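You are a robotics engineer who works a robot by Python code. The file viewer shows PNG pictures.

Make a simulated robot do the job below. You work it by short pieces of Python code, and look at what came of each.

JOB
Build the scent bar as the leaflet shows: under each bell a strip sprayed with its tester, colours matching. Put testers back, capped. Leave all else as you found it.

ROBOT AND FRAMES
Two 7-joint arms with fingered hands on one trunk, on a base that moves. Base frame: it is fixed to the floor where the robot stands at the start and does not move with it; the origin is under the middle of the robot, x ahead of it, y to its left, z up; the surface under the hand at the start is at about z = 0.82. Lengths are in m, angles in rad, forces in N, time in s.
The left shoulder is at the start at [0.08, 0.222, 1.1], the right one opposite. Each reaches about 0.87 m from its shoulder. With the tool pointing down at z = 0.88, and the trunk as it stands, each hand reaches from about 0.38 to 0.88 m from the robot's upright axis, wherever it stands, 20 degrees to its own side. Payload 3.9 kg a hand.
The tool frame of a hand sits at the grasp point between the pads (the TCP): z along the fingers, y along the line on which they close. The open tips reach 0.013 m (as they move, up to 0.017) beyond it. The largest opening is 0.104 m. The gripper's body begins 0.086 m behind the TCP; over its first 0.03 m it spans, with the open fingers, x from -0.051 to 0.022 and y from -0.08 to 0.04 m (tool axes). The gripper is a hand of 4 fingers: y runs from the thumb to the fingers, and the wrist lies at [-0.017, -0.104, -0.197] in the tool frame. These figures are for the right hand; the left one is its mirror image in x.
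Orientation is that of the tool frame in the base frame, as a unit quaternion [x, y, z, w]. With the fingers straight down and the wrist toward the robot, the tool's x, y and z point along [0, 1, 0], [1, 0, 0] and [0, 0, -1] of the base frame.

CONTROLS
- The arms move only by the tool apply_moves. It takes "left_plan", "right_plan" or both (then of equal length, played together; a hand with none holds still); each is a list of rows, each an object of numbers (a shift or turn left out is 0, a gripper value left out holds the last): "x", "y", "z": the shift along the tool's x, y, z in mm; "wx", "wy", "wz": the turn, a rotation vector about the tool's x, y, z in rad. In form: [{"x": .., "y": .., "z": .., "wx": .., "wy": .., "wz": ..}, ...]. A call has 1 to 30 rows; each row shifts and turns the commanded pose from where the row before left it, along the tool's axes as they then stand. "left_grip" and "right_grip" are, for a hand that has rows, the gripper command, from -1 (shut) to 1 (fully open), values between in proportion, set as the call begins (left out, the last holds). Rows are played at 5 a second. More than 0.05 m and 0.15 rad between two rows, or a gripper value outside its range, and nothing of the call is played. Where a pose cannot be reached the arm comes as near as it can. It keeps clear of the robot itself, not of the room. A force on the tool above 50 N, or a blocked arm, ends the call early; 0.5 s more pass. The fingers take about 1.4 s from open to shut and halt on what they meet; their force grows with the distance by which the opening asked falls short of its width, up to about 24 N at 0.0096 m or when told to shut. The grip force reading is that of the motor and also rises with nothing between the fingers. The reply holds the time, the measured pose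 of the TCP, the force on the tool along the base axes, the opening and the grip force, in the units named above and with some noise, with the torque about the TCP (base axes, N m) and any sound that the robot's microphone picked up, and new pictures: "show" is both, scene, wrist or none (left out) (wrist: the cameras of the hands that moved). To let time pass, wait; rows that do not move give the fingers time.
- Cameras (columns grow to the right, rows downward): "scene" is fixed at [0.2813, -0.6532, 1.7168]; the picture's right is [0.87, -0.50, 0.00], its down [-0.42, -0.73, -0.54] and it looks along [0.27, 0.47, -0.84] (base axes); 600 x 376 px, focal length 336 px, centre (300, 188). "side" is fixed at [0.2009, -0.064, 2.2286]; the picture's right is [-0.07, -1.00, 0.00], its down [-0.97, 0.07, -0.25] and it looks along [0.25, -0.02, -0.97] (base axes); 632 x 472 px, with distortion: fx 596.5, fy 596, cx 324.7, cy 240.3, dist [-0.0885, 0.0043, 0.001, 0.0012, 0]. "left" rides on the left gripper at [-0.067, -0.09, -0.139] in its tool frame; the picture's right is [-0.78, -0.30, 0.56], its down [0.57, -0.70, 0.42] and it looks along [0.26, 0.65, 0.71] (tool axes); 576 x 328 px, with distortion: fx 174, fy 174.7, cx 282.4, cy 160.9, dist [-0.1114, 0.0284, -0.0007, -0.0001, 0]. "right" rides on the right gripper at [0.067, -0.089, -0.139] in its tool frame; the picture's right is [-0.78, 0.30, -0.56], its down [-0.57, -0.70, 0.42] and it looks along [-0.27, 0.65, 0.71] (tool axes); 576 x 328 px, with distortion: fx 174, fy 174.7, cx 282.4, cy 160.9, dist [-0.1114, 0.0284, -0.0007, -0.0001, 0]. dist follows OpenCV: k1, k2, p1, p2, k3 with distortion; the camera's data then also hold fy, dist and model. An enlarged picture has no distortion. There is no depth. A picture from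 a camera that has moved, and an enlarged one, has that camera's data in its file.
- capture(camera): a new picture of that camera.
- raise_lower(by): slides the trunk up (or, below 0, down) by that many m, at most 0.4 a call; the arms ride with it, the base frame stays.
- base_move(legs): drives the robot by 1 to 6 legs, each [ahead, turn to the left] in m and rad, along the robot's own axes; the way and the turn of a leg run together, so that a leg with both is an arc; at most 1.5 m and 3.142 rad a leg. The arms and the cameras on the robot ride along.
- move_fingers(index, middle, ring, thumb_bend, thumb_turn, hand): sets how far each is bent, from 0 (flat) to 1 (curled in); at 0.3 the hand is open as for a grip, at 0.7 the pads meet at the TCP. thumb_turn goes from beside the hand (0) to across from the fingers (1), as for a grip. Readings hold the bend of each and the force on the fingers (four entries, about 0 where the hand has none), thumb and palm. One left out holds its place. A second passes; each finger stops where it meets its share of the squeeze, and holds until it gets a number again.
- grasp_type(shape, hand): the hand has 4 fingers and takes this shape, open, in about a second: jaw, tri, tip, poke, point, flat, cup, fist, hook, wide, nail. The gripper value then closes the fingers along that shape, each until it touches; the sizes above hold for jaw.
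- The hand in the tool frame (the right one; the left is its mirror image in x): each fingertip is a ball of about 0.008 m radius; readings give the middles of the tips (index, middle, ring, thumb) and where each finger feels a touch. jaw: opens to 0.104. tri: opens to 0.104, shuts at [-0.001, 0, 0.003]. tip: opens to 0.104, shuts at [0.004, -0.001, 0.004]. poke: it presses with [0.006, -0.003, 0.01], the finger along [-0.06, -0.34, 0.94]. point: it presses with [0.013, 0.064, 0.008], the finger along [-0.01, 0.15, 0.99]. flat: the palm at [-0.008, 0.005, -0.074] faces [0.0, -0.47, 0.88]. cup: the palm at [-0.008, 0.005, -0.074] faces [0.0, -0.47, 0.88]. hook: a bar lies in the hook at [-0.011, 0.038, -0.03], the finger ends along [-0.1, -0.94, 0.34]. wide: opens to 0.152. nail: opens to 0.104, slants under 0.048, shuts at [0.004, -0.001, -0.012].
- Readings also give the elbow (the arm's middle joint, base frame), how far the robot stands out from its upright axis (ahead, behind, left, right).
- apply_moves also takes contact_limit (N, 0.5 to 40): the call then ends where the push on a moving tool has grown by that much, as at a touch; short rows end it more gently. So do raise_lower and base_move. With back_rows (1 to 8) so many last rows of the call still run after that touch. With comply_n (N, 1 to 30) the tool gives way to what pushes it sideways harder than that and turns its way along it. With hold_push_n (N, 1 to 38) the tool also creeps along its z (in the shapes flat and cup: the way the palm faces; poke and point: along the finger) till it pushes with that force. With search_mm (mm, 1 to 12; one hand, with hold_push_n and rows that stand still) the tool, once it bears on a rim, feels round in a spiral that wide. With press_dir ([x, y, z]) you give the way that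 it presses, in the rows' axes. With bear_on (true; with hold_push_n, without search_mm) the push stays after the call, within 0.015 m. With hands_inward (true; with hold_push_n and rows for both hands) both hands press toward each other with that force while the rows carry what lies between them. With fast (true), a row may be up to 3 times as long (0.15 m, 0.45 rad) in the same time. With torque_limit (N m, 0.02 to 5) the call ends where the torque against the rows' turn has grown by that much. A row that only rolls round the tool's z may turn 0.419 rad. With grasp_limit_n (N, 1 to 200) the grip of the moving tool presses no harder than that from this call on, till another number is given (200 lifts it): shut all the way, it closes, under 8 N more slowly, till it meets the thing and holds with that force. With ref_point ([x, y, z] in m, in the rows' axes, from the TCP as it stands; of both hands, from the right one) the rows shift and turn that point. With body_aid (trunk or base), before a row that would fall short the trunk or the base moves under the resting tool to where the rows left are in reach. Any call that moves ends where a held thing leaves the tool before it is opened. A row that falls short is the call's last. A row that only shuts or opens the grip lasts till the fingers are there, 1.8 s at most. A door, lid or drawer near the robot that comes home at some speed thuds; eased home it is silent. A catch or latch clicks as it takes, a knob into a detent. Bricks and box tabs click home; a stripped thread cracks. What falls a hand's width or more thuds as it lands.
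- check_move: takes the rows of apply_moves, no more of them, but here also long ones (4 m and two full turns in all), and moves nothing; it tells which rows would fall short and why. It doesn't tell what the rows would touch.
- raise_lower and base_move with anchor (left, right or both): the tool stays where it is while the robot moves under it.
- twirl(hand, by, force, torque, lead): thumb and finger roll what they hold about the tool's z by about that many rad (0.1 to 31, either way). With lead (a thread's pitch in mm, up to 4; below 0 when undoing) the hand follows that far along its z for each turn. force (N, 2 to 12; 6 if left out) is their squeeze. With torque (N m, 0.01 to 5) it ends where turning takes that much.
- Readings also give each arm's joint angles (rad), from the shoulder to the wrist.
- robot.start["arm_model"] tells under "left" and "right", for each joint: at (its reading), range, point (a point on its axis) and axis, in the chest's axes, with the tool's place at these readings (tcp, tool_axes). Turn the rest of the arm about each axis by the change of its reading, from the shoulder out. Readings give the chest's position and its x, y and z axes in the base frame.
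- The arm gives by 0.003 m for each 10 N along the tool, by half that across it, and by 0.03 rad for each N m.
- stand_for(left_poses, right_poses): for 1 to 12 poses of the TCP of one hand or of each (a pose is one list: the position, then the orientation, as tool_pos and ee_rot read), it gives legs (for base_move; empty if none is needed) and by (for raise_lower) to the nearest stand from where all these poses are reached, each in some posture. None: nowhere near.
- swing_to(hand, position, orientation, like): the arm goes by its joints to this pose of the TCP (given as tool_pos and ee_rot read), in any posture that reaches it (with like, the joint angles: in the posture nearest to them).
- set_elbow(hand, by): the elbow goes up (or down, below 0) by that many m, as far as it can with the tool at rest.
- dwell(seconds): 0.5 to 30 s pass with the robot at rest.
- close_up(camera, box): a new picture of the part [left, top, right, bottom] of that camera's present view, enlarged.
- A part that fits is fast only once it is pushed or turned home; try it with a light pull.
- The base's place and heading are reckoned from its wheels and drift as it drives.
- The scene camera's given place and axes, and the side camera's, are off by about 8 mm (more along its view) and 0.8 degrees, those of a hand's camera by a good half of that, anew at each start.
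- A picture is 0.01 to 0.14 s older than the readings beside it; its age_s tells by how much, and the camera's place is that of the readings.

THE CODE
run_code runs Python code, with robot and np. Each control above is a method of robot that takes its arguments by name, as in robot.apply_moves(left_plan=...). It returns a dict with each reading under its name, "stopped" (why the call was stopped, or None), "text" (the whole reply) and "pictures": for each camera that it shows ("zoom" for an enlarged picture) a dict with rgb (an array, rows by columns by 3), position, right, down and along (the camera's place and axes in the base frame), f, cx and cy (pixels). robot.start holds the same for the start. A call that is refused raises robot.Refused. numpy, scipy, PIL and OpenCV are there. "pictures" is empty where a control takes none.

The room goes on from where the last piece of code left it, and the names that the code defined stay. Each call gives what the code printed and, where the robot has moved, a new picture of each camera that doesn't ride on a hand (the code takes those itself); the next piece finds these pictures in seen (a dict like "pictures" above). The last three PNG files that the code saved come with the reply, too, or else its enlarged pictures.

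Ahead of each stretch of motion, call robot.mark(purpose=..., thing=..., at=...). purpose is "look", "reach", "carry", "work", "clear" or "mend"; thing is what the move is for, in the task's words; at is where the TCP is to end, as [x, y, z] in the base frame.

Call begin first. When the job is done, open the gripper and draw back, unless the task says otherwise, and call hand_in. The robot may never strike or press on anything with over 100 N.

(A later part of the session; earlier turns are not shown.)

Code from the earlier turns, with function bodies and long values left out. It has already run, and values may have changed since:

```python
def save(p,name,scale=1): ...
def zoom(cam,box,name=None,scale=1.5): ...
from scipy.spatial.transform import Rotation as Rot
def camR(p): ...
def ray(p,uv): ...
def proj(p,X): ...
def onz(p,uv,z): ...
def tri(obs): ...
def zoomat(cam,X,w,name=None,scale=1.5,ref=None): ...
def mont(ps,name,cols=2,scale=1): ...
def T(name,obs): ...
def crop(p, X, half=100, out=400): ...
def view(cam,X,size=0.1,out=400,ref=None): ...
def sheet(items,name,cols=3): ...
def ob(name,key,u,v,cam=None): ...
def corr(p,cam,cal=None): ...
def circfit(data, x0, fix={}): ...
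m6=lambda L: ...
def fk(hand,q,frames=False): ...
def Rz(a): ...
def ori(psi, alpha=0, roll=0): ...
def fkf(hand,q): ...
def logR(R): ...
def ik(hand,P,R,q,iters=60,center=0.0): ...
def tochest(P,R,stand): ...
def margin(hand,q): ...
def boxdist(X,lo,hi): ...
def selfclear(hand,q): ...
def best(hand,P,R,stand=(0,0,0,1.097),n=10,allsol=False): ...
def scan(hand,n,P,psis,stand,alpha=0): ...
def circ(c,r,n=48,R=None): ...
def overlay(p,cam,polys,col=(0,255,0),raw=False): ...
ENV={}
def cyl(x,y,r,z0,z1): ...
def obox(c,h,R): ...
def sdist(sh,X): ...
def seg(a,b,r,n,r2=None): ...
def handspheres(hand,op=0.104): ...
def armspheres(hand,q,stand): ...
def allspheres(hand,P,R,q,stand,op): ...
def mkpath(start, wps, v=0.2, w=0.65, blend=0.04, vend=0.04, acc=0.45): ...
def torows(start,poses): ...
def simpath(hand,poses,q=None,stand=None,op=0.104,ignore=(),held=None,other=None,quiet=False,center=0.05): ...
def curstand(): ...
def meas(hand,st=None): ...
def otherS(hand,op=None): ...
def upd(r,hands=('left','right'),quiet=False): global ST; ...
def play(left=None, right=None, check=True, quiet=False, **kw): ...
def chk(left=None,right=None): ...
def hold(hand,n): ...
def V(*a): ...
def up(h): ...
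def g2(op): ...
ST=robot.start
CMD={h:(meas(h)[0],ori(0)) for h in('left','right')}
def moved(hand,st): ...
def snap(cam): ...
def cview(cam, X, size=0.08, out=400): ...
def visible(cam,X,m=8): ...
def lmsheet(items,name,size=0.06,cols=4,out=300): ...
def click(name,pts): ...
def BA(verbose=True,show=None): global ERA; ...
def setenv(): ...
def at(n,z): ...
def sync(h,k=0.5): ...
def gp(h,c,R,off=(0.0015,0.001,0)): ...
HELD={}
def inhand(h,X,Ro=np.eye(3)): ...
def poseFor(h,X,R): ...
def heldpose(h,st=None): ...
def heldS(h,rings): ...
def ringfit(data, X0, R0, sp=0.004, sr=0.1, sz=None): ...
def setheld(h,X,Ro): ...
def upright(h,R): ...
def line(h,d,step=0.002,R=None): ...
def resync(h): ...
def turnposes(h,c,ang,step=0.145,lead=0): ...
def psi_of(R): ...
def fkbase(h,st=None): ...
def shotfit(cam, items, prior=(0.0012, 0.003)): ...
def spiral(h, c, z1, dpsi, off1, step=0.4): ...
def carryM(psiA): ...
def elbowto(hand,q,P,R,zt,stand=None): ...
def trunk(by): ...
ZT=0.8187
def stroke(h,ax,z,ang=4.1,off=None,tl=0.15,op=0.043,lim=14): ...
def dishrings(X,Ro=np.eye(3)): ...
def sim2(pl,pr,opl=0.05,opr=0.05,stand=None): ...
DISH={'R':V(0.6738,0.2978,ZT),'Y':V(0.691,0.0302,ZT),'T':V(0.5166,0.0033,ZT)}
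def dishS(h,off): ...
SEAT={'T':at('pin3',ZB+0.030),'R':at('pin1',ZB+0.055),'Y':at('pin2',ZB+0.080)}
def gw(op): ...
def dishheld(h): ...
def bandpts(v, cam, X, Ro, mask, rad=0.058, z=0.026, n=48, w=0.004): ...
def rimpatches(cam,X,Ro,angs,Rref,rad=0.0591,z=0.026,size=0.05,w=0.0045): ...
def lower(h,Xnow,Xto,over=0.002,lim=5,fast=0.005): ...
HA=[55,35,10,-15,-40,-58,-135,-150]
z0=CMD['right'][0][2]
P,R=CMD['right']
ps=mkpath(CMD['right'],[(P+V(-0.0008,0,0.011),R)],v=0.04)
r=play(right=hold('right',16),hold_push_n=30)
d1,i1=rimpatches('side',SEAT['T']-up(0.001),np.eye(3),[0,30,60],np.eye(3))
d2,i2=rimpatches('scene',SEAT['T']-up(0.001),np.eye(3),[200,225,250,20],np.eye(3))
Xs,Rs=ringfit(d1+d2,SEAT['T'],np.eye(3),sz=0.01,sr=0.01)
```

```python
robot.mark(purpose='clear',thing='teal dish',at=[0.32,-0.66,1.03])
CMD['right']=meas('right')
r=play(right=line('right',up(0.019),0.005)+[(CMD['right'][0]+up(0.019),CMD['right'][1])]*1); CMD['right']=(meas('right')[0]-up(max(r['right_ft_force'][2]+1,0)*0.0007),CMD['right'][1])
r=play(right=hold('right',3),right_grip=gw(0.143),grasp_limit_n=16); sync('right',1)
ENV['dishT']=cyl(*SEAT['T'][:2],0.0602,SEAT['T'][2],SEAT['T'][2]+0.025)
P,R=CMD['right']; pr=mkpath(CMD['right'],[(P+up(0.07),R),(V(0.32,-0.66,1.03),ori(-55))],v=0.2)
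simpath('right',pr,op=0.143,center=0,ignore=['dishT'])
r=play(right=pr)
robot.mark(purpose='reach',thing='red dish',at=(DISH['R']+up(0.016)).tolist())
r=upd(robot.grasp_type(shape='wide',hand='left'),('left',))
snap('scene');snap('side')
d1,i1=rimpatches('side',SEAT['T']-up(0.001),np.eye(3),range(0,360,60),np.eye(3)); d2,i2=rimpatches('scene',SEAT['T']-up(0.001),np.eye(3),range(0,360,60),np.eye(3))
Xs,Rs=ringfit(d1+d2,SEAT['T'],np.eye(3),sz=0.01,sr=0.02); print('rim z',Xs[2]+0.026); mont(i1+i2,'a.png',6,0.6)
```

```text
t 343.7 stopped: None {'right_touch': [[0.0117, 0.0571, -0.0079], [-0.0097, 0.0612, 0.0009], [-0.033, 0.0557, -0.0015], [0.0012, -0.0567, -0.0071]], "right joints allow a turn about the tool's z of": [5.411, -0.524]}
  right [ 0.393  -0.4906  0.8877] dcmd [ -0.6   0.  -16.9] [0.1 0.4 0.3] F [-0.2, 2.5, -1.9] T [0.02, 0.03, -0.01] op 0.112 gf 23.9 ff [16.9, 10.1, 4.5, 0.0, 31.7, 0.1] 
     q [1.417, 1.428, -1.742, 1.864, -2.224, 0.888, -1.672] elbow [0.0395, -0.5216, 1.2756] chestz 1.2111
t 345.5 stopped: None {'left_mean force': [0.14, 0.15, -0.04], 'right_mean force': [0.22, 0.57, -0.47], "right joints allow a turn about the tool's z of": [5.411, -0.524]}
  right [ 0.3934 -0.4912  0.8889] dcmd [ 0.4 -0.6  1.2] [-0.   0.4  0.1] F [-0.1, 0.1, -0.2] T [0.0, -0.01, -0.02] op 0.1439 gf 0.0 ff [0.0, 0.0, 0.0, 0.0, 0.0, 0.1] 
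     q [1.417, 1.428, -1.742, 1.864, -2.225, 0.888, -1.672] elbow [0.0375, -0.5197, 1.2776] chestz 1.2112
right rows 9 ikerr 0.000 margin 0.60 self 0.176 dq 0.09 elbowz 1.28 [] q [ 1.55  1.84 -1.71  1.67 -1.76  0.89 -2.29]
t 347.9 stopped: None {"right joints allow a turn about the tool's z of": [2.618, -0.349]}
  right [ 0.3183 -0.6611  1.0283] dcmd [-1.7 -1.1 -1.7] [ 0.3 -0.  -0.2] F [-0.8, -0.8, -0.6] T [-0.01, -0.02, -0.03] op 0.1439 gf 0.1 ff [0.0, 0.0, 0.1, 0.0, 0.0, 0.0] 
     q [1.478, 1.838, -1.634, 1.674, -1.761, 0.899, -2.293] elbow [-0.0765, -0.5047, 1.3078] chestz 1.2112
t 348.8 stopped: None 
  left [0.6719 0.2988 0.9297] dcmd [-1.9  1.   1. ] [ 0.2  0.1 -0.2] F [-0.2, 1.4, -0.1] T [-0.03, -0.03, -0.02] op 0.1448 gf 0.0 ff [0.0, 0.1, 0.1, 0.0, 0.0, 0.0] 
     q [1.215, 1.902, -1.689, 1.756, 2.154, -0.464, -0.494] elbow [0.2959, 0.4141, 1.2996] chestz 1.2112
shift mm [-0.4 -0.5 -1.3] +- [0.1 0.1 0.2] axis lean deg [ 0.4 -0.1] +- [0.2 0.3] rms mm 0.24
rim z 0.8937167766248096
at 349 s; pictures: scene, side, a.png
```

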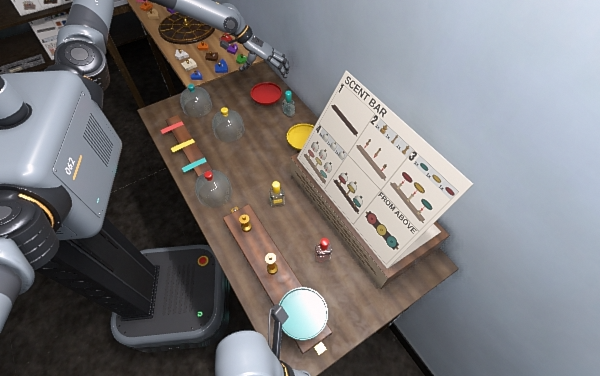

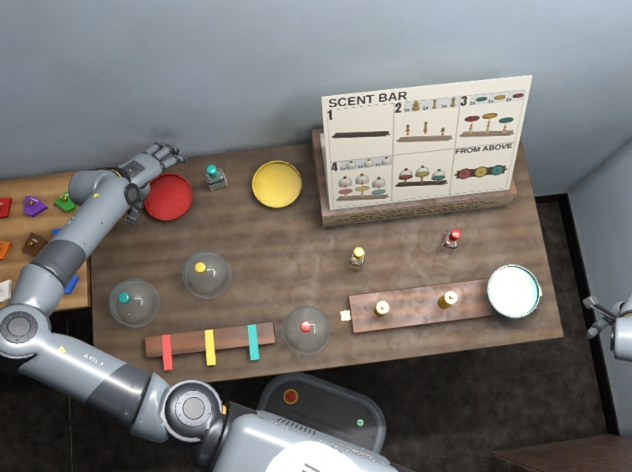

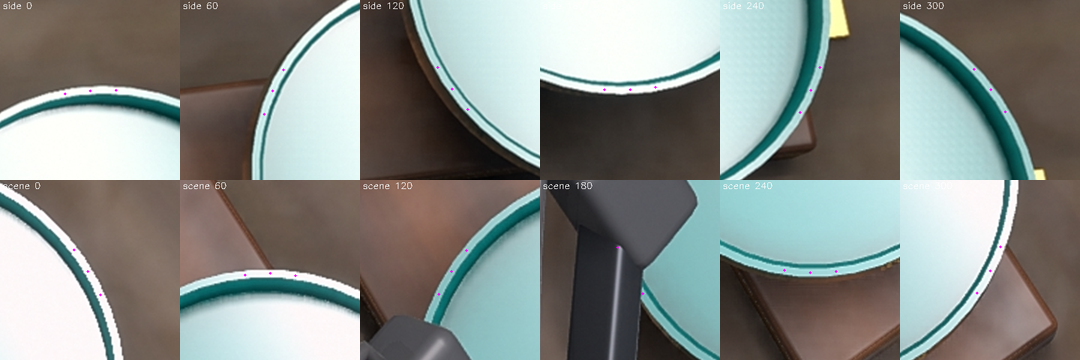

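```python
for n in SEAT: SEAT[n]=SEAT[n]-up(0.001)
sync('left',0.8); Rg=ori(-38); gR=DISH['R']+up(0.0155)-Rg@V(0.005,0.0005,0)
ps=mkpath(CMD['left'],[(gR+up(0.05),Rg),(gR,Rg)],v=0.12,blend=0.02); simpath('left',ps,op=0.145,center=0,ignore=['dishR','table'])
r=play(left=ps,left_grip=gw(0.14))
r=play(left=hold('left',1),left_grip=-1,grasp_limit_n=16); print(r['left_fingertips'])
snap('left'); P,R=meas('left'); HAL=[180-a for a in HA]
dh,i1=rimpatches('left',DISH['R']-up(0.001),np.eye(3),HAL,R); mont(i1,'a.png',4,0.7)
Xh,Rh=ringfit(dh,DISH['R']-up(0.001),np.eye(3),sz=0.003,sr=0.05); setheld('left',Xh,Rh); print(HELD['left'][0])
```

```text
left rows 5 ikerr 0.000 margin 0.52 self 0.189 dq 0.06 elbowz 1.26 [(27, 'botT', 3, 'hand'), (29, 'wall', 0, 'hand')] q [ 1.06  1.71 -1.72  1.61  2.34 -0.29 -0.7 ]
t 350.3 stopped: None {"left joints allow a turn about the tool's z of": [1.571, 0.0]}
  left [0.669  0.2955 0.8334] dcmd [-1.3  1.3 -0.8] [ 0.2  0.1 -0.2] F [-0.6, 0.1, 0.2] T [0.02, 0.01, 0.03] op 0.1406 gf 0.1 ff [0.0, 0.0, 0.0, 0.0, 0.1, 0.0] 
     q [1.025, 1.712, -1.679, 1.614, 2.325, -0.291, -0.689] elbow [0.3354, 0.3994, 1.2643] chestz 1.2112
t 351.8 stopped: None {'left_mean force': [0.47, -0.22, 0.47], 'left_touch': [None, None, [0.0325, 0.0537, -0.0001], [-0.0004, -0.0598, -0.0106]], 'right_mean force': [-0.19, -0.36, 0.17], "left joints allow a turn about the tool's z of": [1.571, 0.0]}
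  left [0.669  0.2951 0.8339] dcmd [-1.3  0.9 -0.3] [ 0.1 -0.1 -0.2] F [0.2, -0.5, 0.5] T [0.01, -0.02, -0.03] op 0.1202 gf 8.2 ff [0.2, 0.1, 2.2, 0.0, 2.2, 0.1] 
     q [1.025, 1.712, -1.681, 1.616, 2.323, -0.291, -0.688] elbow [0.3354, 0.3994, 1.2643] chestz 1.2112
[[-0.0133, 0.065, -0.0019], [0.0108, 0.0668, -0.0001], [0.0342, 0.0592, 0.0002], [0.0002, -0.0671, -0.0025]]
shift mm [-2.   1.7  0.1] +- [0.5 0.1 0.2] axis lean deg [0.  0.2] +- [0.4 0.5] rms mm 0.05
[ 0.0052 -0.0005  0.0161]
at 352 s; pictures: scene, side, a.png
```

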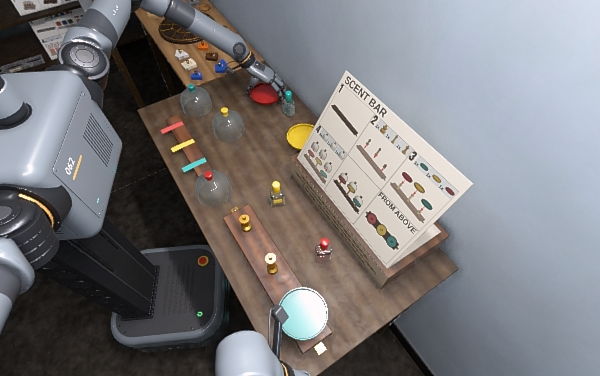

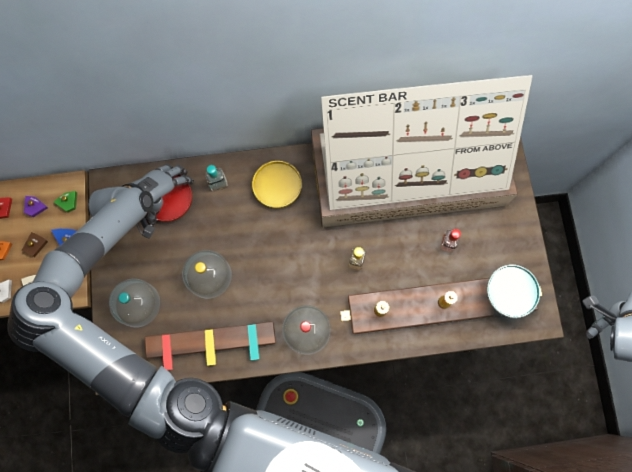

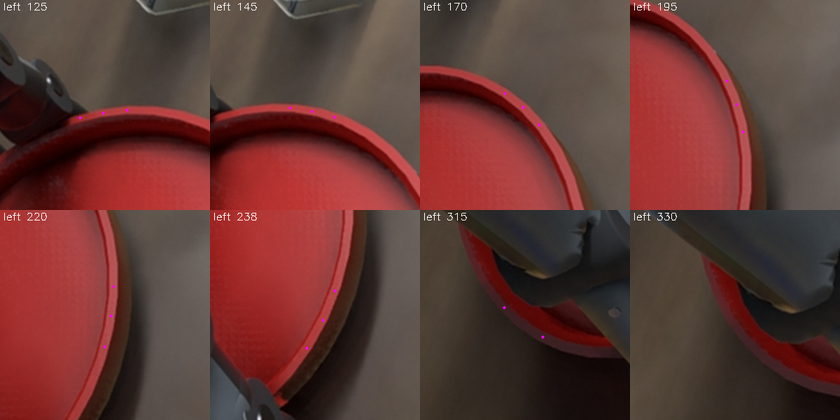

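```python
ENV.pop('dishR'); r=play(left=hold('left',3),quiet=True); print(r['left_gripper_force'],r['left_finger forces'])
P,R=CMD['left']; R2=ori(-115); tgt=poseFor('left',SEAT['R']+up(0.022),R2)
ps=mkpath(CMD['left'],[(P+up(0.16),R),(V(0.53,0.03,0.995),ori(-80)),(tgt[0]+up(0.06),R2),tgt],v=0.2,blend=0.05)
q,inf=simpath('left',ps,op=0.12,center=0,ignore=['table'],held=dishheld('left'),other=otherS('left'))
robot.mark(purpose='carry',thing='red dish onto the middle-height post',at=(SEAT['R']+up(0.016)).tolist())
if r['left_gripper_force']>12 and inf['near'][0][0]>8:
    r=play(left=ps); print(r['left_fingertips'])
    snap('left'); snap('scene'); snap('side'); X,Ro=heldpose('left'); P,R=meas('left'); print(X-SEAT['R'])
    dh,i1=rimpatches('left',X,Ro,HAL,R); d1,i2=rimpatches('scene',X,Ro,range(150,331,30),np.eye(3)); d2,i3=rimpatches('side',X,Ro,range(120,301,30),np.eye(3)); mont(i1+i2+i3,'a.png',8,0.6)
    Xh,Rh=ringfit(dh,X,Ro,sz=0.003,sr=0.05); print(Xh-SEAT['R'])
```

```text
16.4 [9.3, 5.4, 1.3, 0.0, 17.5, 0.1]
left rows 22 ikerr 0.000 margin 0.13 self 0.153 dq 0.13 elbowz 1.24 [(13, 'postM', 21, 'held'), (31, 'botT', 0, 'hand')] q [ 1.41  1.   -1.57  2.23  1.5  -0.62 -0.13]
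t 357.6 stopped: None {'left_touch': [[-0.0122, 0.0596, -0.0056], [0.0111, 0.0614, -0.0002], [0.0319, 0.0556, -0.0005], [0.0006, -0.0572, -0.0063]], "left joints allow a turn about the tool's z of": [3.142, -2.618]}
  left [ 0.365  -0.1959  0.9305] dcmd [ 0.6  0.5 -0.6] [ 0.1 -0.1  0. ] F [0.5, -0.5, -1.8] T [-0.02, -0.04, 0.0] op 0.1173 gf 16.4 ff [9.6, 4.9, 2.0, 0.0, 16.2, 0.0] 
     q [1.414, 1.0, -1.576, 2.229, 1.497, -0.62, -0.117] elbow [0.454, 0.2257, 1.2411] chestz 1.2105
[[-0.0131, 0.0646, -0.0009], [0.0108, 0.0668, -0.0001], [0.0342, 0.0606, 0.0006], [-0.0013, -0.0628, -0.0004]]
[0.0007 0.0005 0.0214]
shift mm [-1.9 10.4  7.2] +- [0.9 1.4 2.2] axis lean deg [ 6.  -6.1] +- [0.6 1. ] rms mm 0.40
[-0.0012  0.0109  0.0286]
at 358 s; pictures: scene, side, a.png
```

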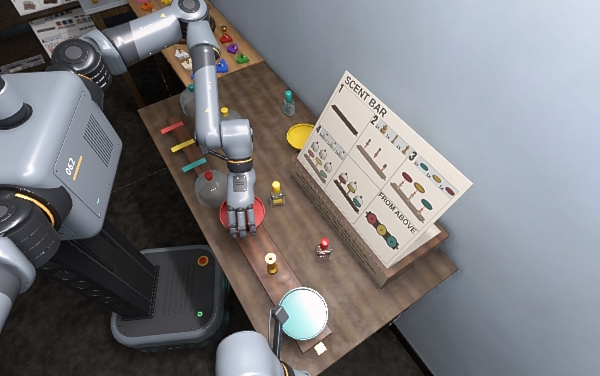

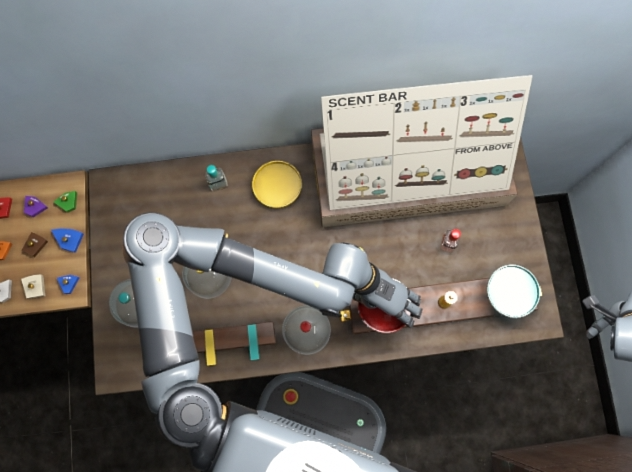

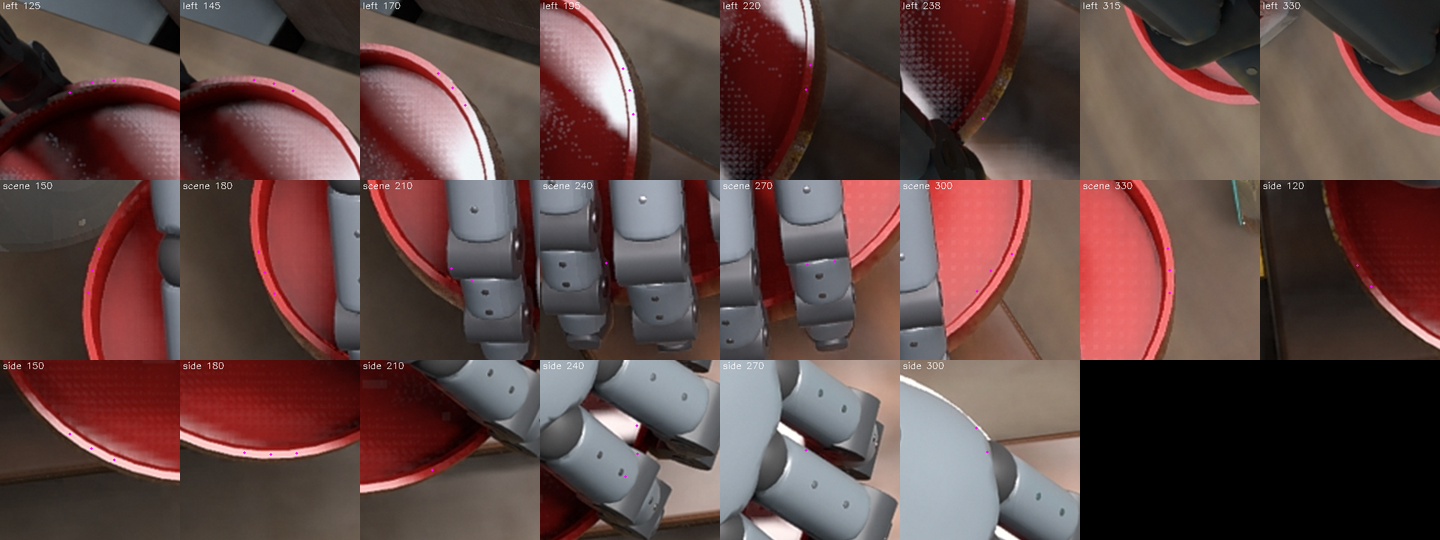

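```python
X1=X+R@V(0,0.003,0)
for it in range(2):
    dh,i1=rimpatches('left',X1,Ro,[130,145,170,195,210,315,330],R); d1,i2=rimpatches('scene',X1,Ro,[120,150,180,330,0],np.eye(3)); d2,i3=rimpatches('side',X1,Ro,[150,180,200],np.eye(3))
    Xh,Rh=ringfit(dh,X1,Ro,sz=0.003,sr=0.05); print(Xh-SEAT['R'])
    Xq,Rq=ringfit(dh+d1+d2,X1,Ro,sz=0.003,sr=0.05); print(Xq-SEAT['R']); X1=Xq
mont(i1+i2+i3,'a.png',5,0.8)
```

```text
shift mm [-1.2  0.4 -1.6] +- [0.1 0.5 0.2] axis lean deg [ 2.  -0.3] +- [0.5 0.4] rms mm 0.09
[-0.0018 -0.0017  0.0198]
shift mm [-1.2 -0.  -1.9] +- [0.1 0.2 0.1] axis lean deg [ 2.  -0.1] +- [0.3 0.2] rms mm 0.36
[-0.0018 -0.0022  0.0195]
shift mm [-0.1  0.6  0.4] +- [0.1 0.4 0.2] axis lean deg [ 2.2 -0.3] +- [0.4 0.3] rms mm 0.08
[-0.0019 -0.0016  0.0198]
shift mm [ 0.1 -0.5 -0.1] +- [0.1 0.1 0. ] axis lean deg [1.8 0.5] +- [0.2 0.2] rms mm 0.46
[-0.0017 -0.0027  0.0194]
at 358 s; pictures: a.png
```

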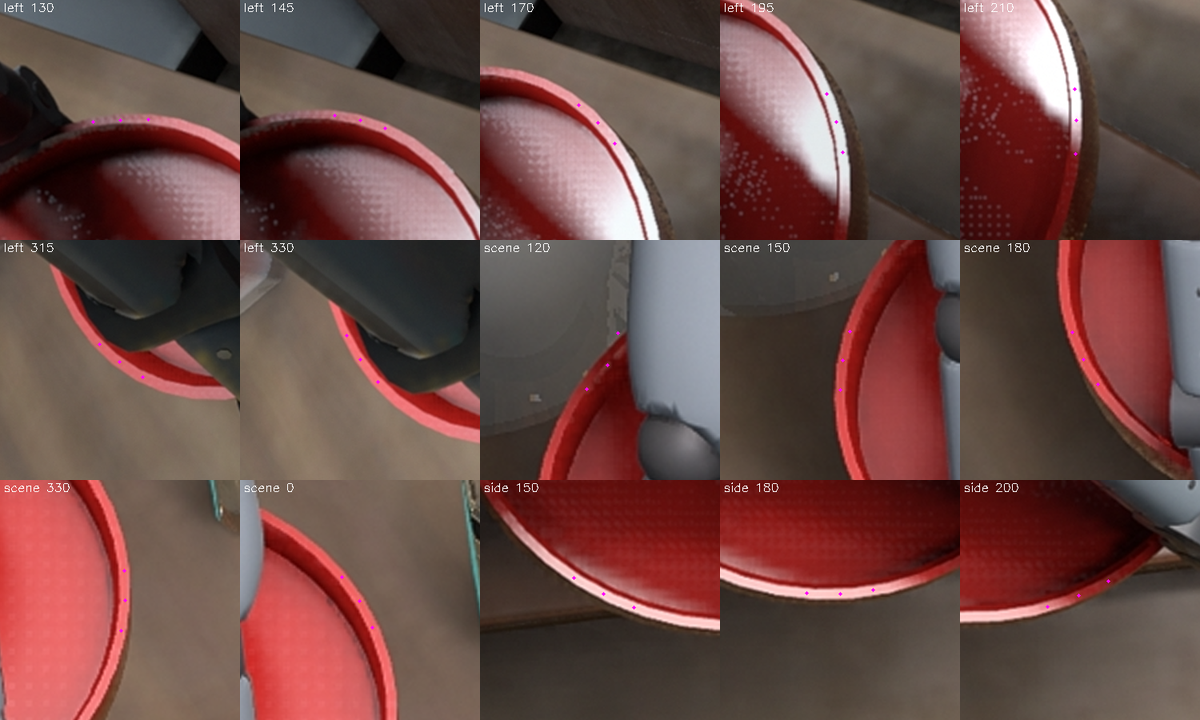

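```python
import inspect
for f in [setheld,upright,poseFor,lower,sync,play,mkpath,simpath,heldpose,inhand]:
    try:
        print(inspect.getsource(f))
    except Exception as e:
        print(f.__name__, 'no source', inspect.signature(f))
print(Xh,Xq,SEAT, Rh[:,2],Rq[:,2])
print(CMD['left'][0], meas('left')[0])
print(list(ENV.keys()))
print(ST.keys())
```

```text
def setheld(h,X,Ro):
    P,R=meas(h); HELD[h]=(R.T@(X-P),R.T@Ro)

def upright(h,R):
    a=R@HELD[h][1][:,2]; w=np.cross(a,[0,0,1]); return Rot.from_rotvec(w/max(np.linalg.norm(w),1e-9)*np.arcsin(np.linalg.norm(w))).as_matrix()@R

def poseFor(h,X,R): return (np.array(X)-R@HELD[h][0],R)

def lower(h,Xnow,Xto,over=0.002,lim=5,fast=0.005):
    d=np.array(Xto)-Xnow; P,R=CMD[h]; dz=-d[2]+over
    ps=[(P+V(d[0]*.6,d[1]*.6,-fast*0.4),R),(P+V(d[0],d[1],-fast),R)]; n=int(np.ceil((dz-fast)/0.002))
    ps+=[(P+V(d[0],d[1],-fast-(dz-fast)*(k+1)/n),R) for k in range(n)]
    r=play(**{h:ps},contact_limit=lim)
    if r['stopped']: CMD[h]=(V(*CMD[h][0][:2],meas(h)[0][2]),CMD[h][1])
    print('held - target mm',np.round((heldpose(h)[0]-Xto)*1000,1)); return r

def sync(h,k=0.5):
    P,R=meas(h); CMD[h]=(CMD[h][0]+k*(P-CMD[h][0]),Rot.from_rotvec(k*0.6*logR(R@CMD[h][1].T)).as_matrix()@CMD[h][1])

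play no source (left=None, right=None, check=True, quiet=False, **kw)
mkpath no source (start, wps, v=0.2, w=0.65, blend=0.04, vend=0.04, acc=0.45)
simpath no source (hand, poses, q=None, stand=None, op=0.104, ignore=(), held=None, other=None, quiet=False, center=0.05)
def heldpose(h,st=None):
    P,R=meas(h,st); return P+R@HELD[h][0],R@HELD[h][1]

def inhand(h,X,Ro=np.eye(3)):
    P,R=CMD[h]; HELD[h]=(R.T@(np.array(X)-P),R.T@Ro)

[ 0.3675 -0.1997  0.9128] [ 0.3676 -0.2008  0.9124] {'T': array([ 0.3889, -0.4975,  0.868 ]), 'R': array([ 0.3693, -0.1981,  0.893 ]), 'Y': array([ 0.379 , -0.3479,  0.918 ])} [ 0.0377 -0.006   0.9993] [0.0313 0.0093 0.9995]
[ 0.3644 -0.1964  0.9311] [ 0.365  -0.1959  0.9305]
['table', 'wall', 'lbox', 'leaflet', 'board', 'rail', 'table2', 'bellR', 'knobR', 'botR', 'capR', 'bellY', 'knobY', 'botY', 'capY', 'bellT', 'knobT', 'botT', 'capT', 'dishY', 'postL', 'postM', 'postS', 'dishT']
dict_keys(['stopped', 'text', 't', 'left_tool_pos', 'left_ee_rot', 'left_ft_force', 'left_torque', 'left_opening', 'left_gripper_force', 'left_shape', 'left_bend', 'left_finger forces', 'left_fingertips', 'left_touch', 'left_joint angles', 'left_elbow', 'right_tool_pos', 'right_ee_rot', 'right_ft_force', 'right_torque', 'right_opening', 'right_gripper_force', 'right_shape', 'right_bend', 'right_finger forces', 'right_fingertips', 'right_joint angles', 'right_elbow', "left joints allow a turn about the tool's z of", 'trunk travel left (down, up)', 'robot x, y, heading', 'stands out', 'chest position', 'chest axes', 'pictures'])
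at 358 s; pictures: none, as the robot has not moved
```

```python
Xm=(Xh+Xq)/2
a=(Rh[:,2]+Rq[:,2]); a/=np.linalg.norm(a)
w=np.cross([0,0,1],a); Ro=Rot.from_rotvec(w).as_matrix()
setheld('left',Xm,Ro)
sync('left',0.7)
P,R=CMD['left']
Rl=upright('left',R)
print(np.round(np.degrees(logR(Rl@R.T)),2))
Xa=SEAT['R']+V(0,0,0.015)
pa=poseFor('left',Xa,Rl)
print(pa[0]-P)
robot.mark(purpose='carry',thing='red dish',at=[float(v) for v in poseFor('left',SEAT['R'],Rl)[0]])
ps=[pa]+[poseFor('left',SEAT['R']+V(0,0,z),Rl) for z in [0.011,0.008,0.006,0.004,0.002,0.0,-0.002,-0.004]]
r=play(left=ps,contact_limit=6)
print(heldpose('left')[0]-SEAT['R'], heldpose('left')[1][:,2])
print(r['text'])
```

```text
[ 0.15 -2.05 -0.  ]
[ 0.0013  0.0023 -0.0049]
t 360.0 stopped: stopped in row 9 (left hand): the force on the tool changed by as much as was asked; the commanded pose now lies on the row's line, as far along as the tool got {'left_touch': [[-0.0118, 0.0582, -0.0062], [0.0116, 0.0608, -0.0001], [0.0326, 0.0562, -0.0013], [0.0002, -0.0573, -0.0071]], "left joints allow a turn about the tool's z of": [3.142, -2.618], 'stopped in row 9 (left hand)': "the force on the tool changed by as much as was asked; the commanded pose now lies on the row's line, as far along as the tool got"}
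  left [ 0.365  -0.1933  0.9111] dcmd [-1.1  0.5  4.3] [-0.2 -0.1  0. ] F [0.9, -0.4, 0.8] T [0.01, 0.05, 0.03] op 0.1168 gf 15.9 ff [9.5, 5.6, 1.2, 0.0, 16.0, 0.1] 
     q [1.389, 0.983, -1.63, 2.231, 1.351, -0.592, -0.051] elbow [0.4528, 0.2222, 1.2339] chestz 1.213
[-0.0011  0.0004  0.0003] [-0.002   0.0036  1.    ]
t: 360.0
left_tool_pos: [0.365, -0.1933, 0.9111]
left_ee_rot: [0.976, -0.216, 0.019, -0.004]
left_ft_force: [0.9, -0.4, 0.8]
left_torque: [0.01, 0.05, 0.03]
left_opening: 0.1168
left_gripper_force: 15.9
left_shape: wide
left_bend: [0.28, 0.27, 0.29, 0.4, 0.97]
left_finger forces: [9.5, 5.6, 1.2, 0.0, 16.0, 0.1]
left_fingertips: [[-0.0131, 0.0646, -0.0009], [0.0106, 0.0657, -0.0001], [0.0346, 0.0609, -0.0013], [-0.0013, -0.0628, -0.0004]]
left_touch: [[-0.0118, 0.0582, -0.0062], [0.0116, 0.0608, -0.0001], [0.0326, 0.0562, -0.0013], [0.0002, -0.0573, -0.0071]]
left_joint angles: [1.389, 0.983, -1.63, 2.231, 1.351, -0.592, -0.051]
left_elbow: [0.4528, 0.2222, 1.2339]
right_tool_pos: [0.3185, -0.6609, 1.028]
right_ee_rot: [0.954, 0.299, 0.001, -0.002]
right_ft_force: [0.2, 0.0, -0.6]
right_torque: [-0.01, -0.06, 0.03]
right_opening: 0.1439
right_gripper_force: 0.0
right_shape: wide
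right_bend: [0.18, 0.18, 0.16, 0.0, 0.96]
right_finger forces: [0.0, 0.0, 0.0, 0.0, 0.0, 0.0]
right_fingertips: [[0.0137, 0.0777, -0.0112], [-0.0112, 0.08, -0.0093], [-0.0368, 0.0788, -0.013], [0.0001, -0.0802, -0.012]]
right_joint angles: [1.573, 1.834, -1.74, 1.672, -1.763, 0.888, -2.288]
right_elbow: [-0.0763, -0.5063, 1.3152]
left joints allow a turn about the tool's z of: [3.142, -2.618]
trunk travel left (down, up): [-0.665, 0.275]
robot x, y, heading: [-0.0009, 0.0024, -0.406]
stands out: [0.64, 0.242, 0.457, 0.569]
chest position: [-0.0011, -0.0, 1.213]
chest axes: [[0.9184, -0.3957, 0.0], [0.3957, 0.9184, 0.0], [0.0, 0.0, 1.0]]
stopped in row 9 (left hand): the force on the tool changed by as much as was asked; the commanded pose now lies on the row's line, as far along as the tool got
at 360 s; pictures: scene, side
```

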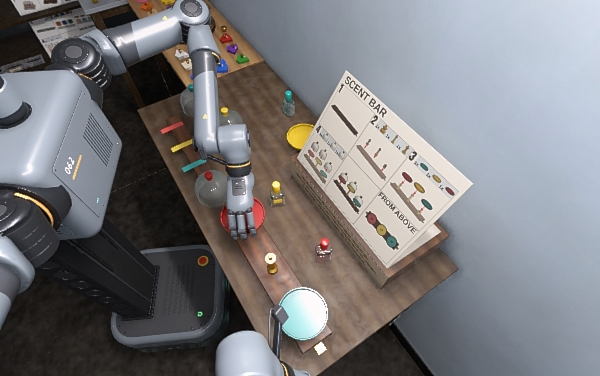

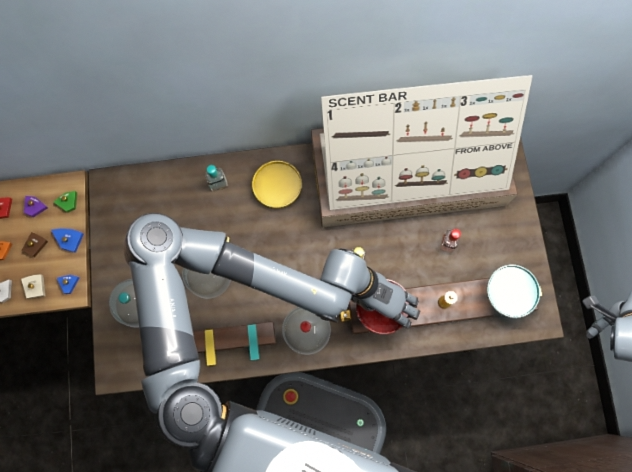

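```python
ENV['dishR']=('cyl',SEAT['R'][:2].copy(),0.0602,SEAT['R'][2]+0.001,SEAT['R'][2]+0.026)
P0,R0=CMD['left']
Dy=V(*DISH['Y'][:2],ZT)
import itertools
for psi in [-15,-25,-35,-45,-55]:
    Rg=ori(psi,0,0)
    Pg=V(Dy[0],Dy[1],ZT+0.0155)-Rg@V(0.005,0.0005,0)
    wps=[(P0+up(0.055),R0),(V(0.53,-0.07,0.985),ori((psi-115)/2,0,0)),(Pg+up(0.075),Rg),(Pg,Rg)]
    ps=mkpath((P0,R0),wps)
    print('psi',psi,len(ps))
    o=simpath('left',ps,op=0.143,ignore=('dishR','dishY','postM'),center=0)
```

```text
psi -15 19
left rows 19 ikerr 0.000 margin 0.17 self 0.153 dq 0.13 elbowz 1.19 [(-9, 'leaflet', 11, 'hand'), (17, 'table', 18, 'hand'), (26, 'wall', 16, 'hand'), (30, 'lbox', 13, 'hand')] q [ 1.03  1.25 -1.59  1.75  0.57 -0.71  1.49]
psi -25 18
left rows 18 ikerr 0.000 margin 0.18 self 0.153 dq 0.13 elbowz 1.20 [(-9, 'leaflet', 10, 'hand'), (17, 'table', 17, 'hand'), (27, 'lbox', 13, 'hand'), (27, 'wall', 15, 'hand')] q [ 1.03  1.28 -1.59  1.74  0.62 -0.58  1.29]
psi -35 16
left rows 16 ikerr 0.000 margin 0.20 self 0.153 dq 0.13 elbowz 1.20 [(-12, 'leaflet', 9, 'hand'), (17, 'table', 15, 'hand'), (21, 'lbox', 12, 'hand'), (30, 'wall', 13, 'hand')] q [ 1.05  1.29 -1.61  1.72  0.75 -0.45  1.04]
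psi -45 16
left rows 16 ikerr 0.000 margin 0.21 self 0.153 dq 0.11 elbowz 1.21 [(-7, 'leaflet', 9, 'hand'), (14, 'lbox', 12, 'hand'), (17, 'table', 15, 'hand')] q [ 1.1   1.3  -1.65  1.7   1.   -0.35  0.69]
psi -55 16
left rows 16 ikerr 0.000 margin 0.22 self 0.153 dq 0.10 elbowz 1.22 [(-12, 'leaflet', 9, 'hand'), (9, 'lbox', 12, 'hand'), (17, 'table', 15, 'hand')] q [ 1.17  1.29 -1.69  1.66  1.44 -0.32  0.17]
at 360 s; pictures: none, as the robot has not moved
```

```python
print(ENV['leaflet'],ENV['lbox'])
for psi in [-25,-35]:
    Rg=ori(psi,0,0)
    Pg=V(Dy[0],Dy[1],ZT+0.0155)-Rg@V(0.005,0.0005,0)
    wps=[(P0+up(0.055),R0),(V(0.49,-0.02,0.975),ori(-70,0,0)),(Pg+V(-0.012,0.012,0.075),Rg),(Pg+up(0.035),Rg),(Pg,Rg)]
    ps=mkpath((P0,R0),wps)
    print('psi',psi,len(ps))
    o=simpath('left',ps,op=0.143,ignore=('dishR','dishY','postM'),center=0)
    o2=simpath('left',ps[:8],op=0.143,ignore=('dishY','postM'),center=0)
    print(type(o), o if not isinstance(o,(tuple,list)) else [type(x) for x in o])
```

```text
('box', array([ 0.688, -0.297,  1.035]), array([0.158, 0.211, 0.003]), array([[ 0.504 , -0.0649, -0.8613],
       [ 0.0328,  0.9979, -0.056 ],
       [ 0.8631,  0.    ,  0.5051]])) ('box', array([ 0.713 , -0.295 ,  0.8617]), array([0.112, 0.23 , 0.043]), array([[ 0.9979, -0.0649,  0.    ],
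       [ 0.0649,  0.9979,  0.    ],
       [ 0.    ,  0.    ,  1.    ]]))
psi -25 18
left rows 18 ikerr 0.000 margin 0.04 self 0.153 dq 0.14 elbowz 1.20 [(17, 'table', 17, 'hand'), (21, 'leaflet', 10, 'hand'), (27, 'wall', 16, 'hand')] q [ 1.03  1.28 -1.6   1.74  0.62 -0.58  1.29]
left rows 8 ikerr 0.000 margin 0.04 self 0.153 dq 0.12 elbowz 1.24 [(13, 'dishR', 0, 'hand')] q [ 1.34  1.67 -1.61  2.47  1.23 -0.55  0.38]
<class 'tuple'> [<class 'numpy.ndarray'>, <class 'dict'>]
psi -35 17
left rows 17 ikerr 0.000 margin 0.04 self 0.153 dq 0.12 elbowz 1.20 [(17, 'table', 16, 'hand'), (20, 'leaflet', 10, 'hand'), (25, 'lbox', 15, 'hand'), (30, 'wall', 15, 'hand')] q [ 1.05  1.29 -1.61  1.72  0.75 -0.45  1.04]
left rows 8 ikerr 0.000 margin 0.04 self 0.153 dq 0.12 elbowz 1.24 [(13, 'dishR', 0, 'hand')] q [ 1.34  1.67 -1.61  2.47  1.23 -0.55  0.38]
<class 'tuple'> [<class 'numpy.ndarray'>, <class 'dict'>]
at 360 s; pictures: none, as the robot has not moved
```

```python
psi=-30; Rg=ori(psi,0,0)
Pg=V(Dy[0],Dy[1],ZT+0.0155)-Rg@V(0.005,0.0005,0)
sync('left',0.5)
P0,R0=CMD['left']
wps=[(P0+up(0.055),R0),(V(0.525,-0.02,0.975),ori(-68,0,0)),(Pg+V(-0.012,0.014,0.075),Rg),(Pg+up(0.035),Rg),(Pg,Rg)]
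ps=mkpath((P0,R0),wps)
o=simpath('left',ps,op=0.143,ignore=('dishR','dishY','postM'),center=0)
robot.mark(purpose='clear',thing='red dish',at=[float(v) for v in P0+up(0.055)])
r=play(left=hold('left',1),left_grip=gw(0.143))
print(r['left_opening'])
```

```text
left rows 17 ikerr 0.000 margin 0.12 self 0.153 dq 0.15 elbowz 1.20 [(17, 'table', 16, 'hand'), (19, 'leaflet', 9, 'hand'), (28, 'wall', 15, 'hand'), (30, 'lbox', 15, 'hand')] q [ 1.04  1.29 -1.6   1.73  0.67 -0.51  1.18]
t 361.4 stopped: None {'left_mean force': [0.55, -0.14, 0.49], 'right_mean force': [0.04, -0.2, 0.16], "left joints allow a turn about the tool's z of": [3.142, -2.618]}
  left [ 0.364  -0.1938  0.9101] dcmd [-1.6 -0.3  1.1] [ 0.1 -0.2  0.1] F [0.0, 0.2, 0.5] T [0.02, 0.0, 0.04] op 0.1416 gf 0.0 ff [0.1, 0.1, 0.1, 0.0, 0.0, 0.1] 
     q [1.388, 0.984, -1.63, 2.232, 1.344, -0.592, -0.047] elbow [0.453, 0.2216, 1.2366] chestz 1.213
0.1416
at 361 s; pictures: scene, side
```

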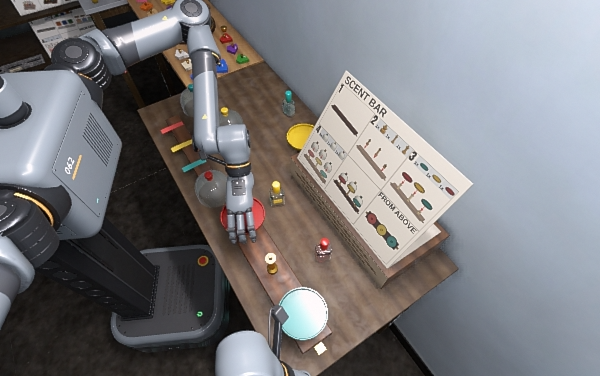

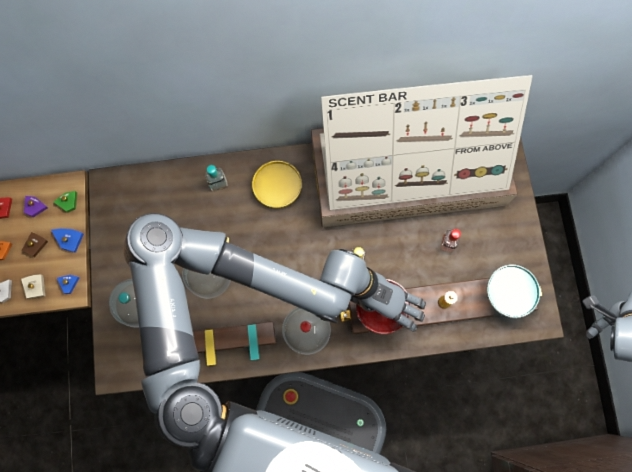

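```python
robot.mark(purpose='reach',thing='yellow dish',at=[float(v) for v in Pg])
ps=mkpath((P0,R0),wps[:-1])
r=play(left=ps,left_grip=gw(0.14),show='wrist')
pic=r['pictures']['left']
im=overlay(pic,'left',[circ(V(Dy[0],Dy[1],ZT+0.026),0.0602,60)])
print(type(im))
mont([im],'a.png',1,2)
```

```text
t 365.1 stopped: None {"left joints allow a turn about the tool's z of": [0.349, -2.793]}
  left [0.6882 0.0232 0.8708] dcmd [ 0.1 -2.9  1.6] [-0.1 -0.1  0.2] F [0.2, 0.1, -0.9] T [0.01, 0.01, 0.0] op 0.1402 gf 0.0 ff [0.0, 0.0, 0.1, 0.1, 0.0, 0.0] 
     q [1.094, 1.36, -1.573, 1.824, 0.784, -0.574, 1.105] elbow [0.4028, 0.3386, 1.2138] chestz 1.2067
<class 'numpy.ndarray'>
at 365 s; pictures: scene, side, a.png
```

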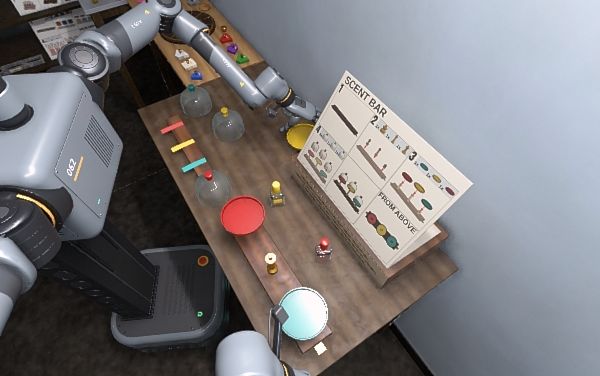

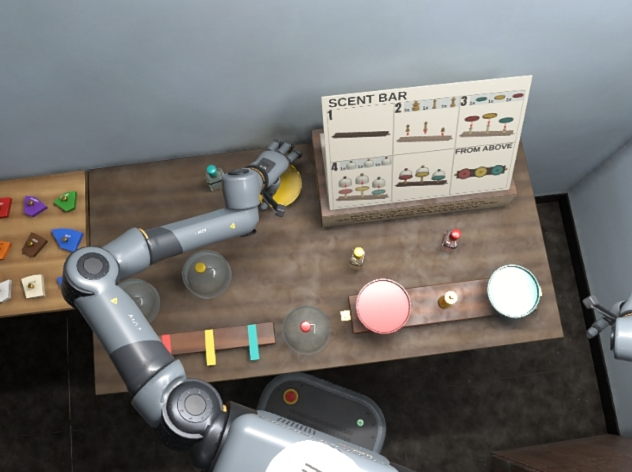

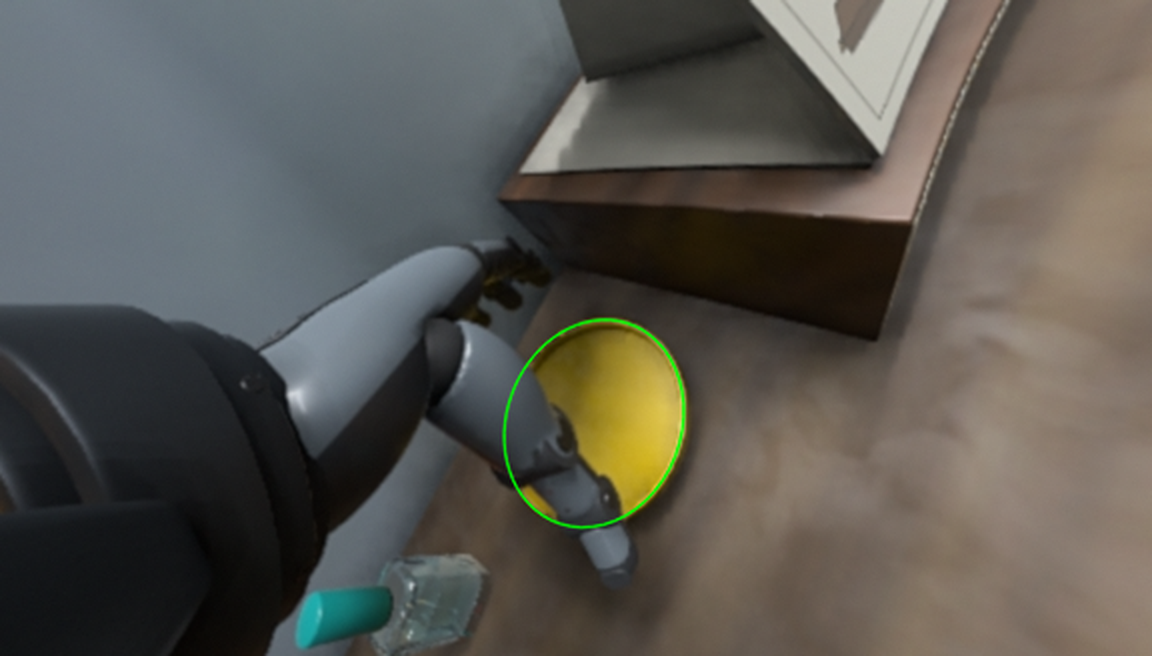

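```python
picTealL=pic
sync('left',0.7)
ps=mkpath(CMD['left'],[(Pg+up(0.012),Rg),(Pg,Rg)],v=0.1)
r=play(left=ps,contact_limit=8)
r=play(left=hold('left',4),left_grip=-1,grasp_limit_n=16,show='wrist')
print(r['left_touch'])
```

```text
t 367.6 stopped: None {"left joints allow a turn about the tool's z of": [0.349, -2.618]}
  left [0.6891 0.026  0.8348] dcmd [ 1.  -0.1  0.6] [-0.1 -0.1  0.2] F [-0.4, 0.1, 0.6] T [-0.01, -0.02, -0.04] op 0.1402 gf 0.1 ff [0.1, 0.0, 0.0, 0.1, 0.1, 0.0] 
     q [1.056, 1.307, -1.611, 1.754, 0.684, -0.515, 1.178] elbow [0.4048, 0.3289, 1.1973] chestz 1.2054
t 369.5 stopped: None {'left_mean force': [-0.23, -0.32, 0.69], 'left_touch': [[-0.0105, 0.0581, -0.0083], [0.0098, 0.0593, 0.0029], [0.0311, 0.0516, 0.0003], [0.0002, -0.0596, -0.0095]], 'right_mean force': [-0.18, 0.13, 0.04], "left joints allow a turn about the tool's z of": [0.349, -2.618]}
  left [0.6878 0.0264 0.8363] dcmd [-0.3  0.3  2.1] [-0.2 -0.3  0. ] F [-0.2, -1.0, 2.5] T [-0.05, -0.07, -0.03] op 0.1102 gf 16.4 ff [14.5, 9.0, 2.1, 0.0, 25.0, 0.0] 
     q [1.054, 1.311, -1.609, 1.758, 0.682, -0.513, 1.18] elbow [0.4065, 0.3333, 1.1984] chestz 1.2046
[[-0.0105, 0.0581, -0.0083], [0.0098, 0.0593, 0.0029], [0.0311, 0.0516, 0.0003], [0.0002, -0.0596, -0.0095]]
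at 370 s; pictures: scene, side
```

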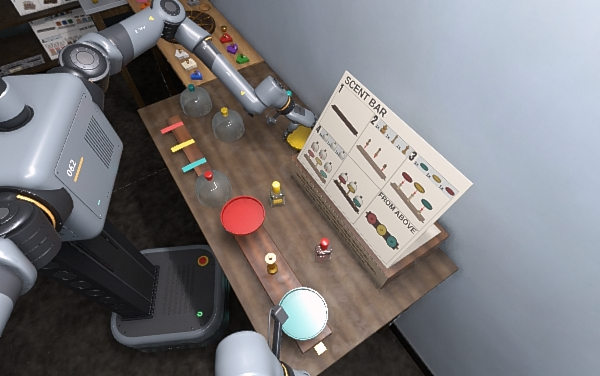

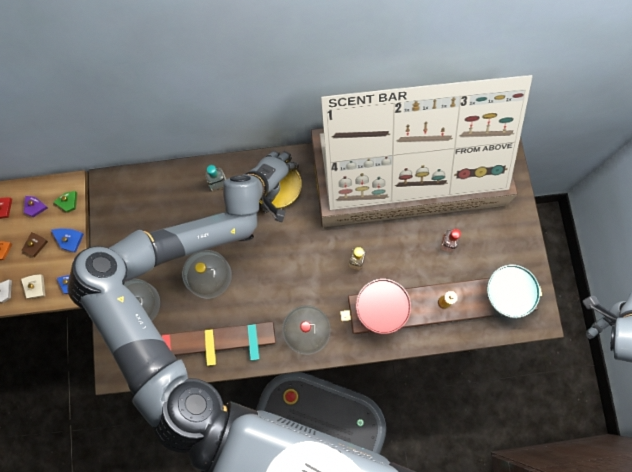

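```python
pic=r['pictures']['left']
setheld('left',V(Dy[0],Dy[1],ZT)+Rg@V(0,0.002,0),np.eye(3))
im=overlay(pic,'left',[circ(heldpose('left')[0]+up(0.026),0.0602,60)])
mont([im],'a.png',1,2)
ENV.pop('dishY',None)
P0,R0=CMD['left']
for psi2 in [-60,-75,-90,-105]:
    R2=ori(psi2,0,0)
    Pt=poseFor('left',SEAT['Y']+up(0.02),R2)[0]
    wps=[(P0+V(-0.003,0.003,0.04),R0),(V(0.62,0.04,0.955),ori(-35,0,0)),(V(0.49,-0.06,0.995),ori((psi2-30)/2,0,0)),(Pt+V(0.01,0.03,0.03),R2),(Pt,R2)]
    ps=mkpath((P0,R0),wps)
    print(psi2)
    o=simpath('left',ps,op=0.12,ignore=('table',),center=0,held=dishheld('left'),other=otherS('right'))
    o=simpath('left',[poseFor('left',SEAT['Y'],R2)],q=o[0][-1] if o[0].ndim>1 else o[0],op=0.143,ignore=('table',),center=0,other=otherS('right'))
```

```text
-60
left rows 18 ikerr 0.001 margin 0.03 self 0.099 dq 0.73 elbowz 1.10 [(-105, 'other', 0, 'arm'), (12, 'postL', 17, 'held'), (34, 'leaflet', 5, 'hand')] q [ 1.11  0.37 -1.24  1.87  0.62 -1.33  1.05]
left rows 1 ikerr 0.000 margin 0.66 self 0.098 dq 0.04 elbowz 1.09 [(-25, 'other', 0, 'arm'), (31, 'dishR', 0, 'hand')] q [ 1.09  0.36 -1.27  1.85  0.58 -1.29  1.05]
-75
left rows 18 ikerr 0.002 margin 0.03 self 0.118 dq 0.14 elbowz 1.20 [(-105, 'other', 0, 'arm'), (12, 'postL', 17, 'held'), (33, 'leaflet', 5, 'hand')] q [ 1.43  0.54 -1.49  1.9   0.89 -0.93  0.99]
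left rows 1 ikerr 0.000 margin 0.63 self 0.117 dq 0.05 elbowz 1.19 [(-32, 'other', 0, 'arm'), (22, 'dishR', 0, 'hand')] q [ 1.4   0.52 -1.52  1.88  0.84 -0.91  1.  ]
-90
left rows 18 ikerr 0.000 margin 0.04 self 0.119 dq 0.14 elbowz 1.21 [(-105, 'other', 0, 'arm'), (12, 'postL', 17, 'held'), (33, 'leaflet', 5, 'hand')] q [ 1.52  0.58 -1.55  1.87  1.13 -0.73  0.65]
left rows 1 ikerr 0.000 margin 0.66 self 0.118 dq 0.05 elbowz 1.21 [(-31, 'other', 0, 'arm'), (20, 'dishR', 0, 'hand')] q [ 1.49  0.56 -1.58  1.85  1.08 -0.71  0.66]
-105
left rows 18 ikerr 0.000 margin 0.07 self 0.117 dq 0.14 elbowz 1.21 [(-105, 'other', 0, 'arm'), (12, 'postL', 17, 'held'), (33, 'leaflet', 5, 'hand')] q [ 1.55  0.57 -1.53  1.8   1.47 -0.67  0.16]
left rows 1 ikerr 0.000 margin 0.73 self 0.117 dq 0.04 elbowz 1.22 [(-29, 'other', 0, 'arm'), (22, 'dishR', 0, 'hand')] q [ 1.52  0.55 -1.56  1.78  1.44 -0.64  0.16]
at 370 s; pictures: a.png
```

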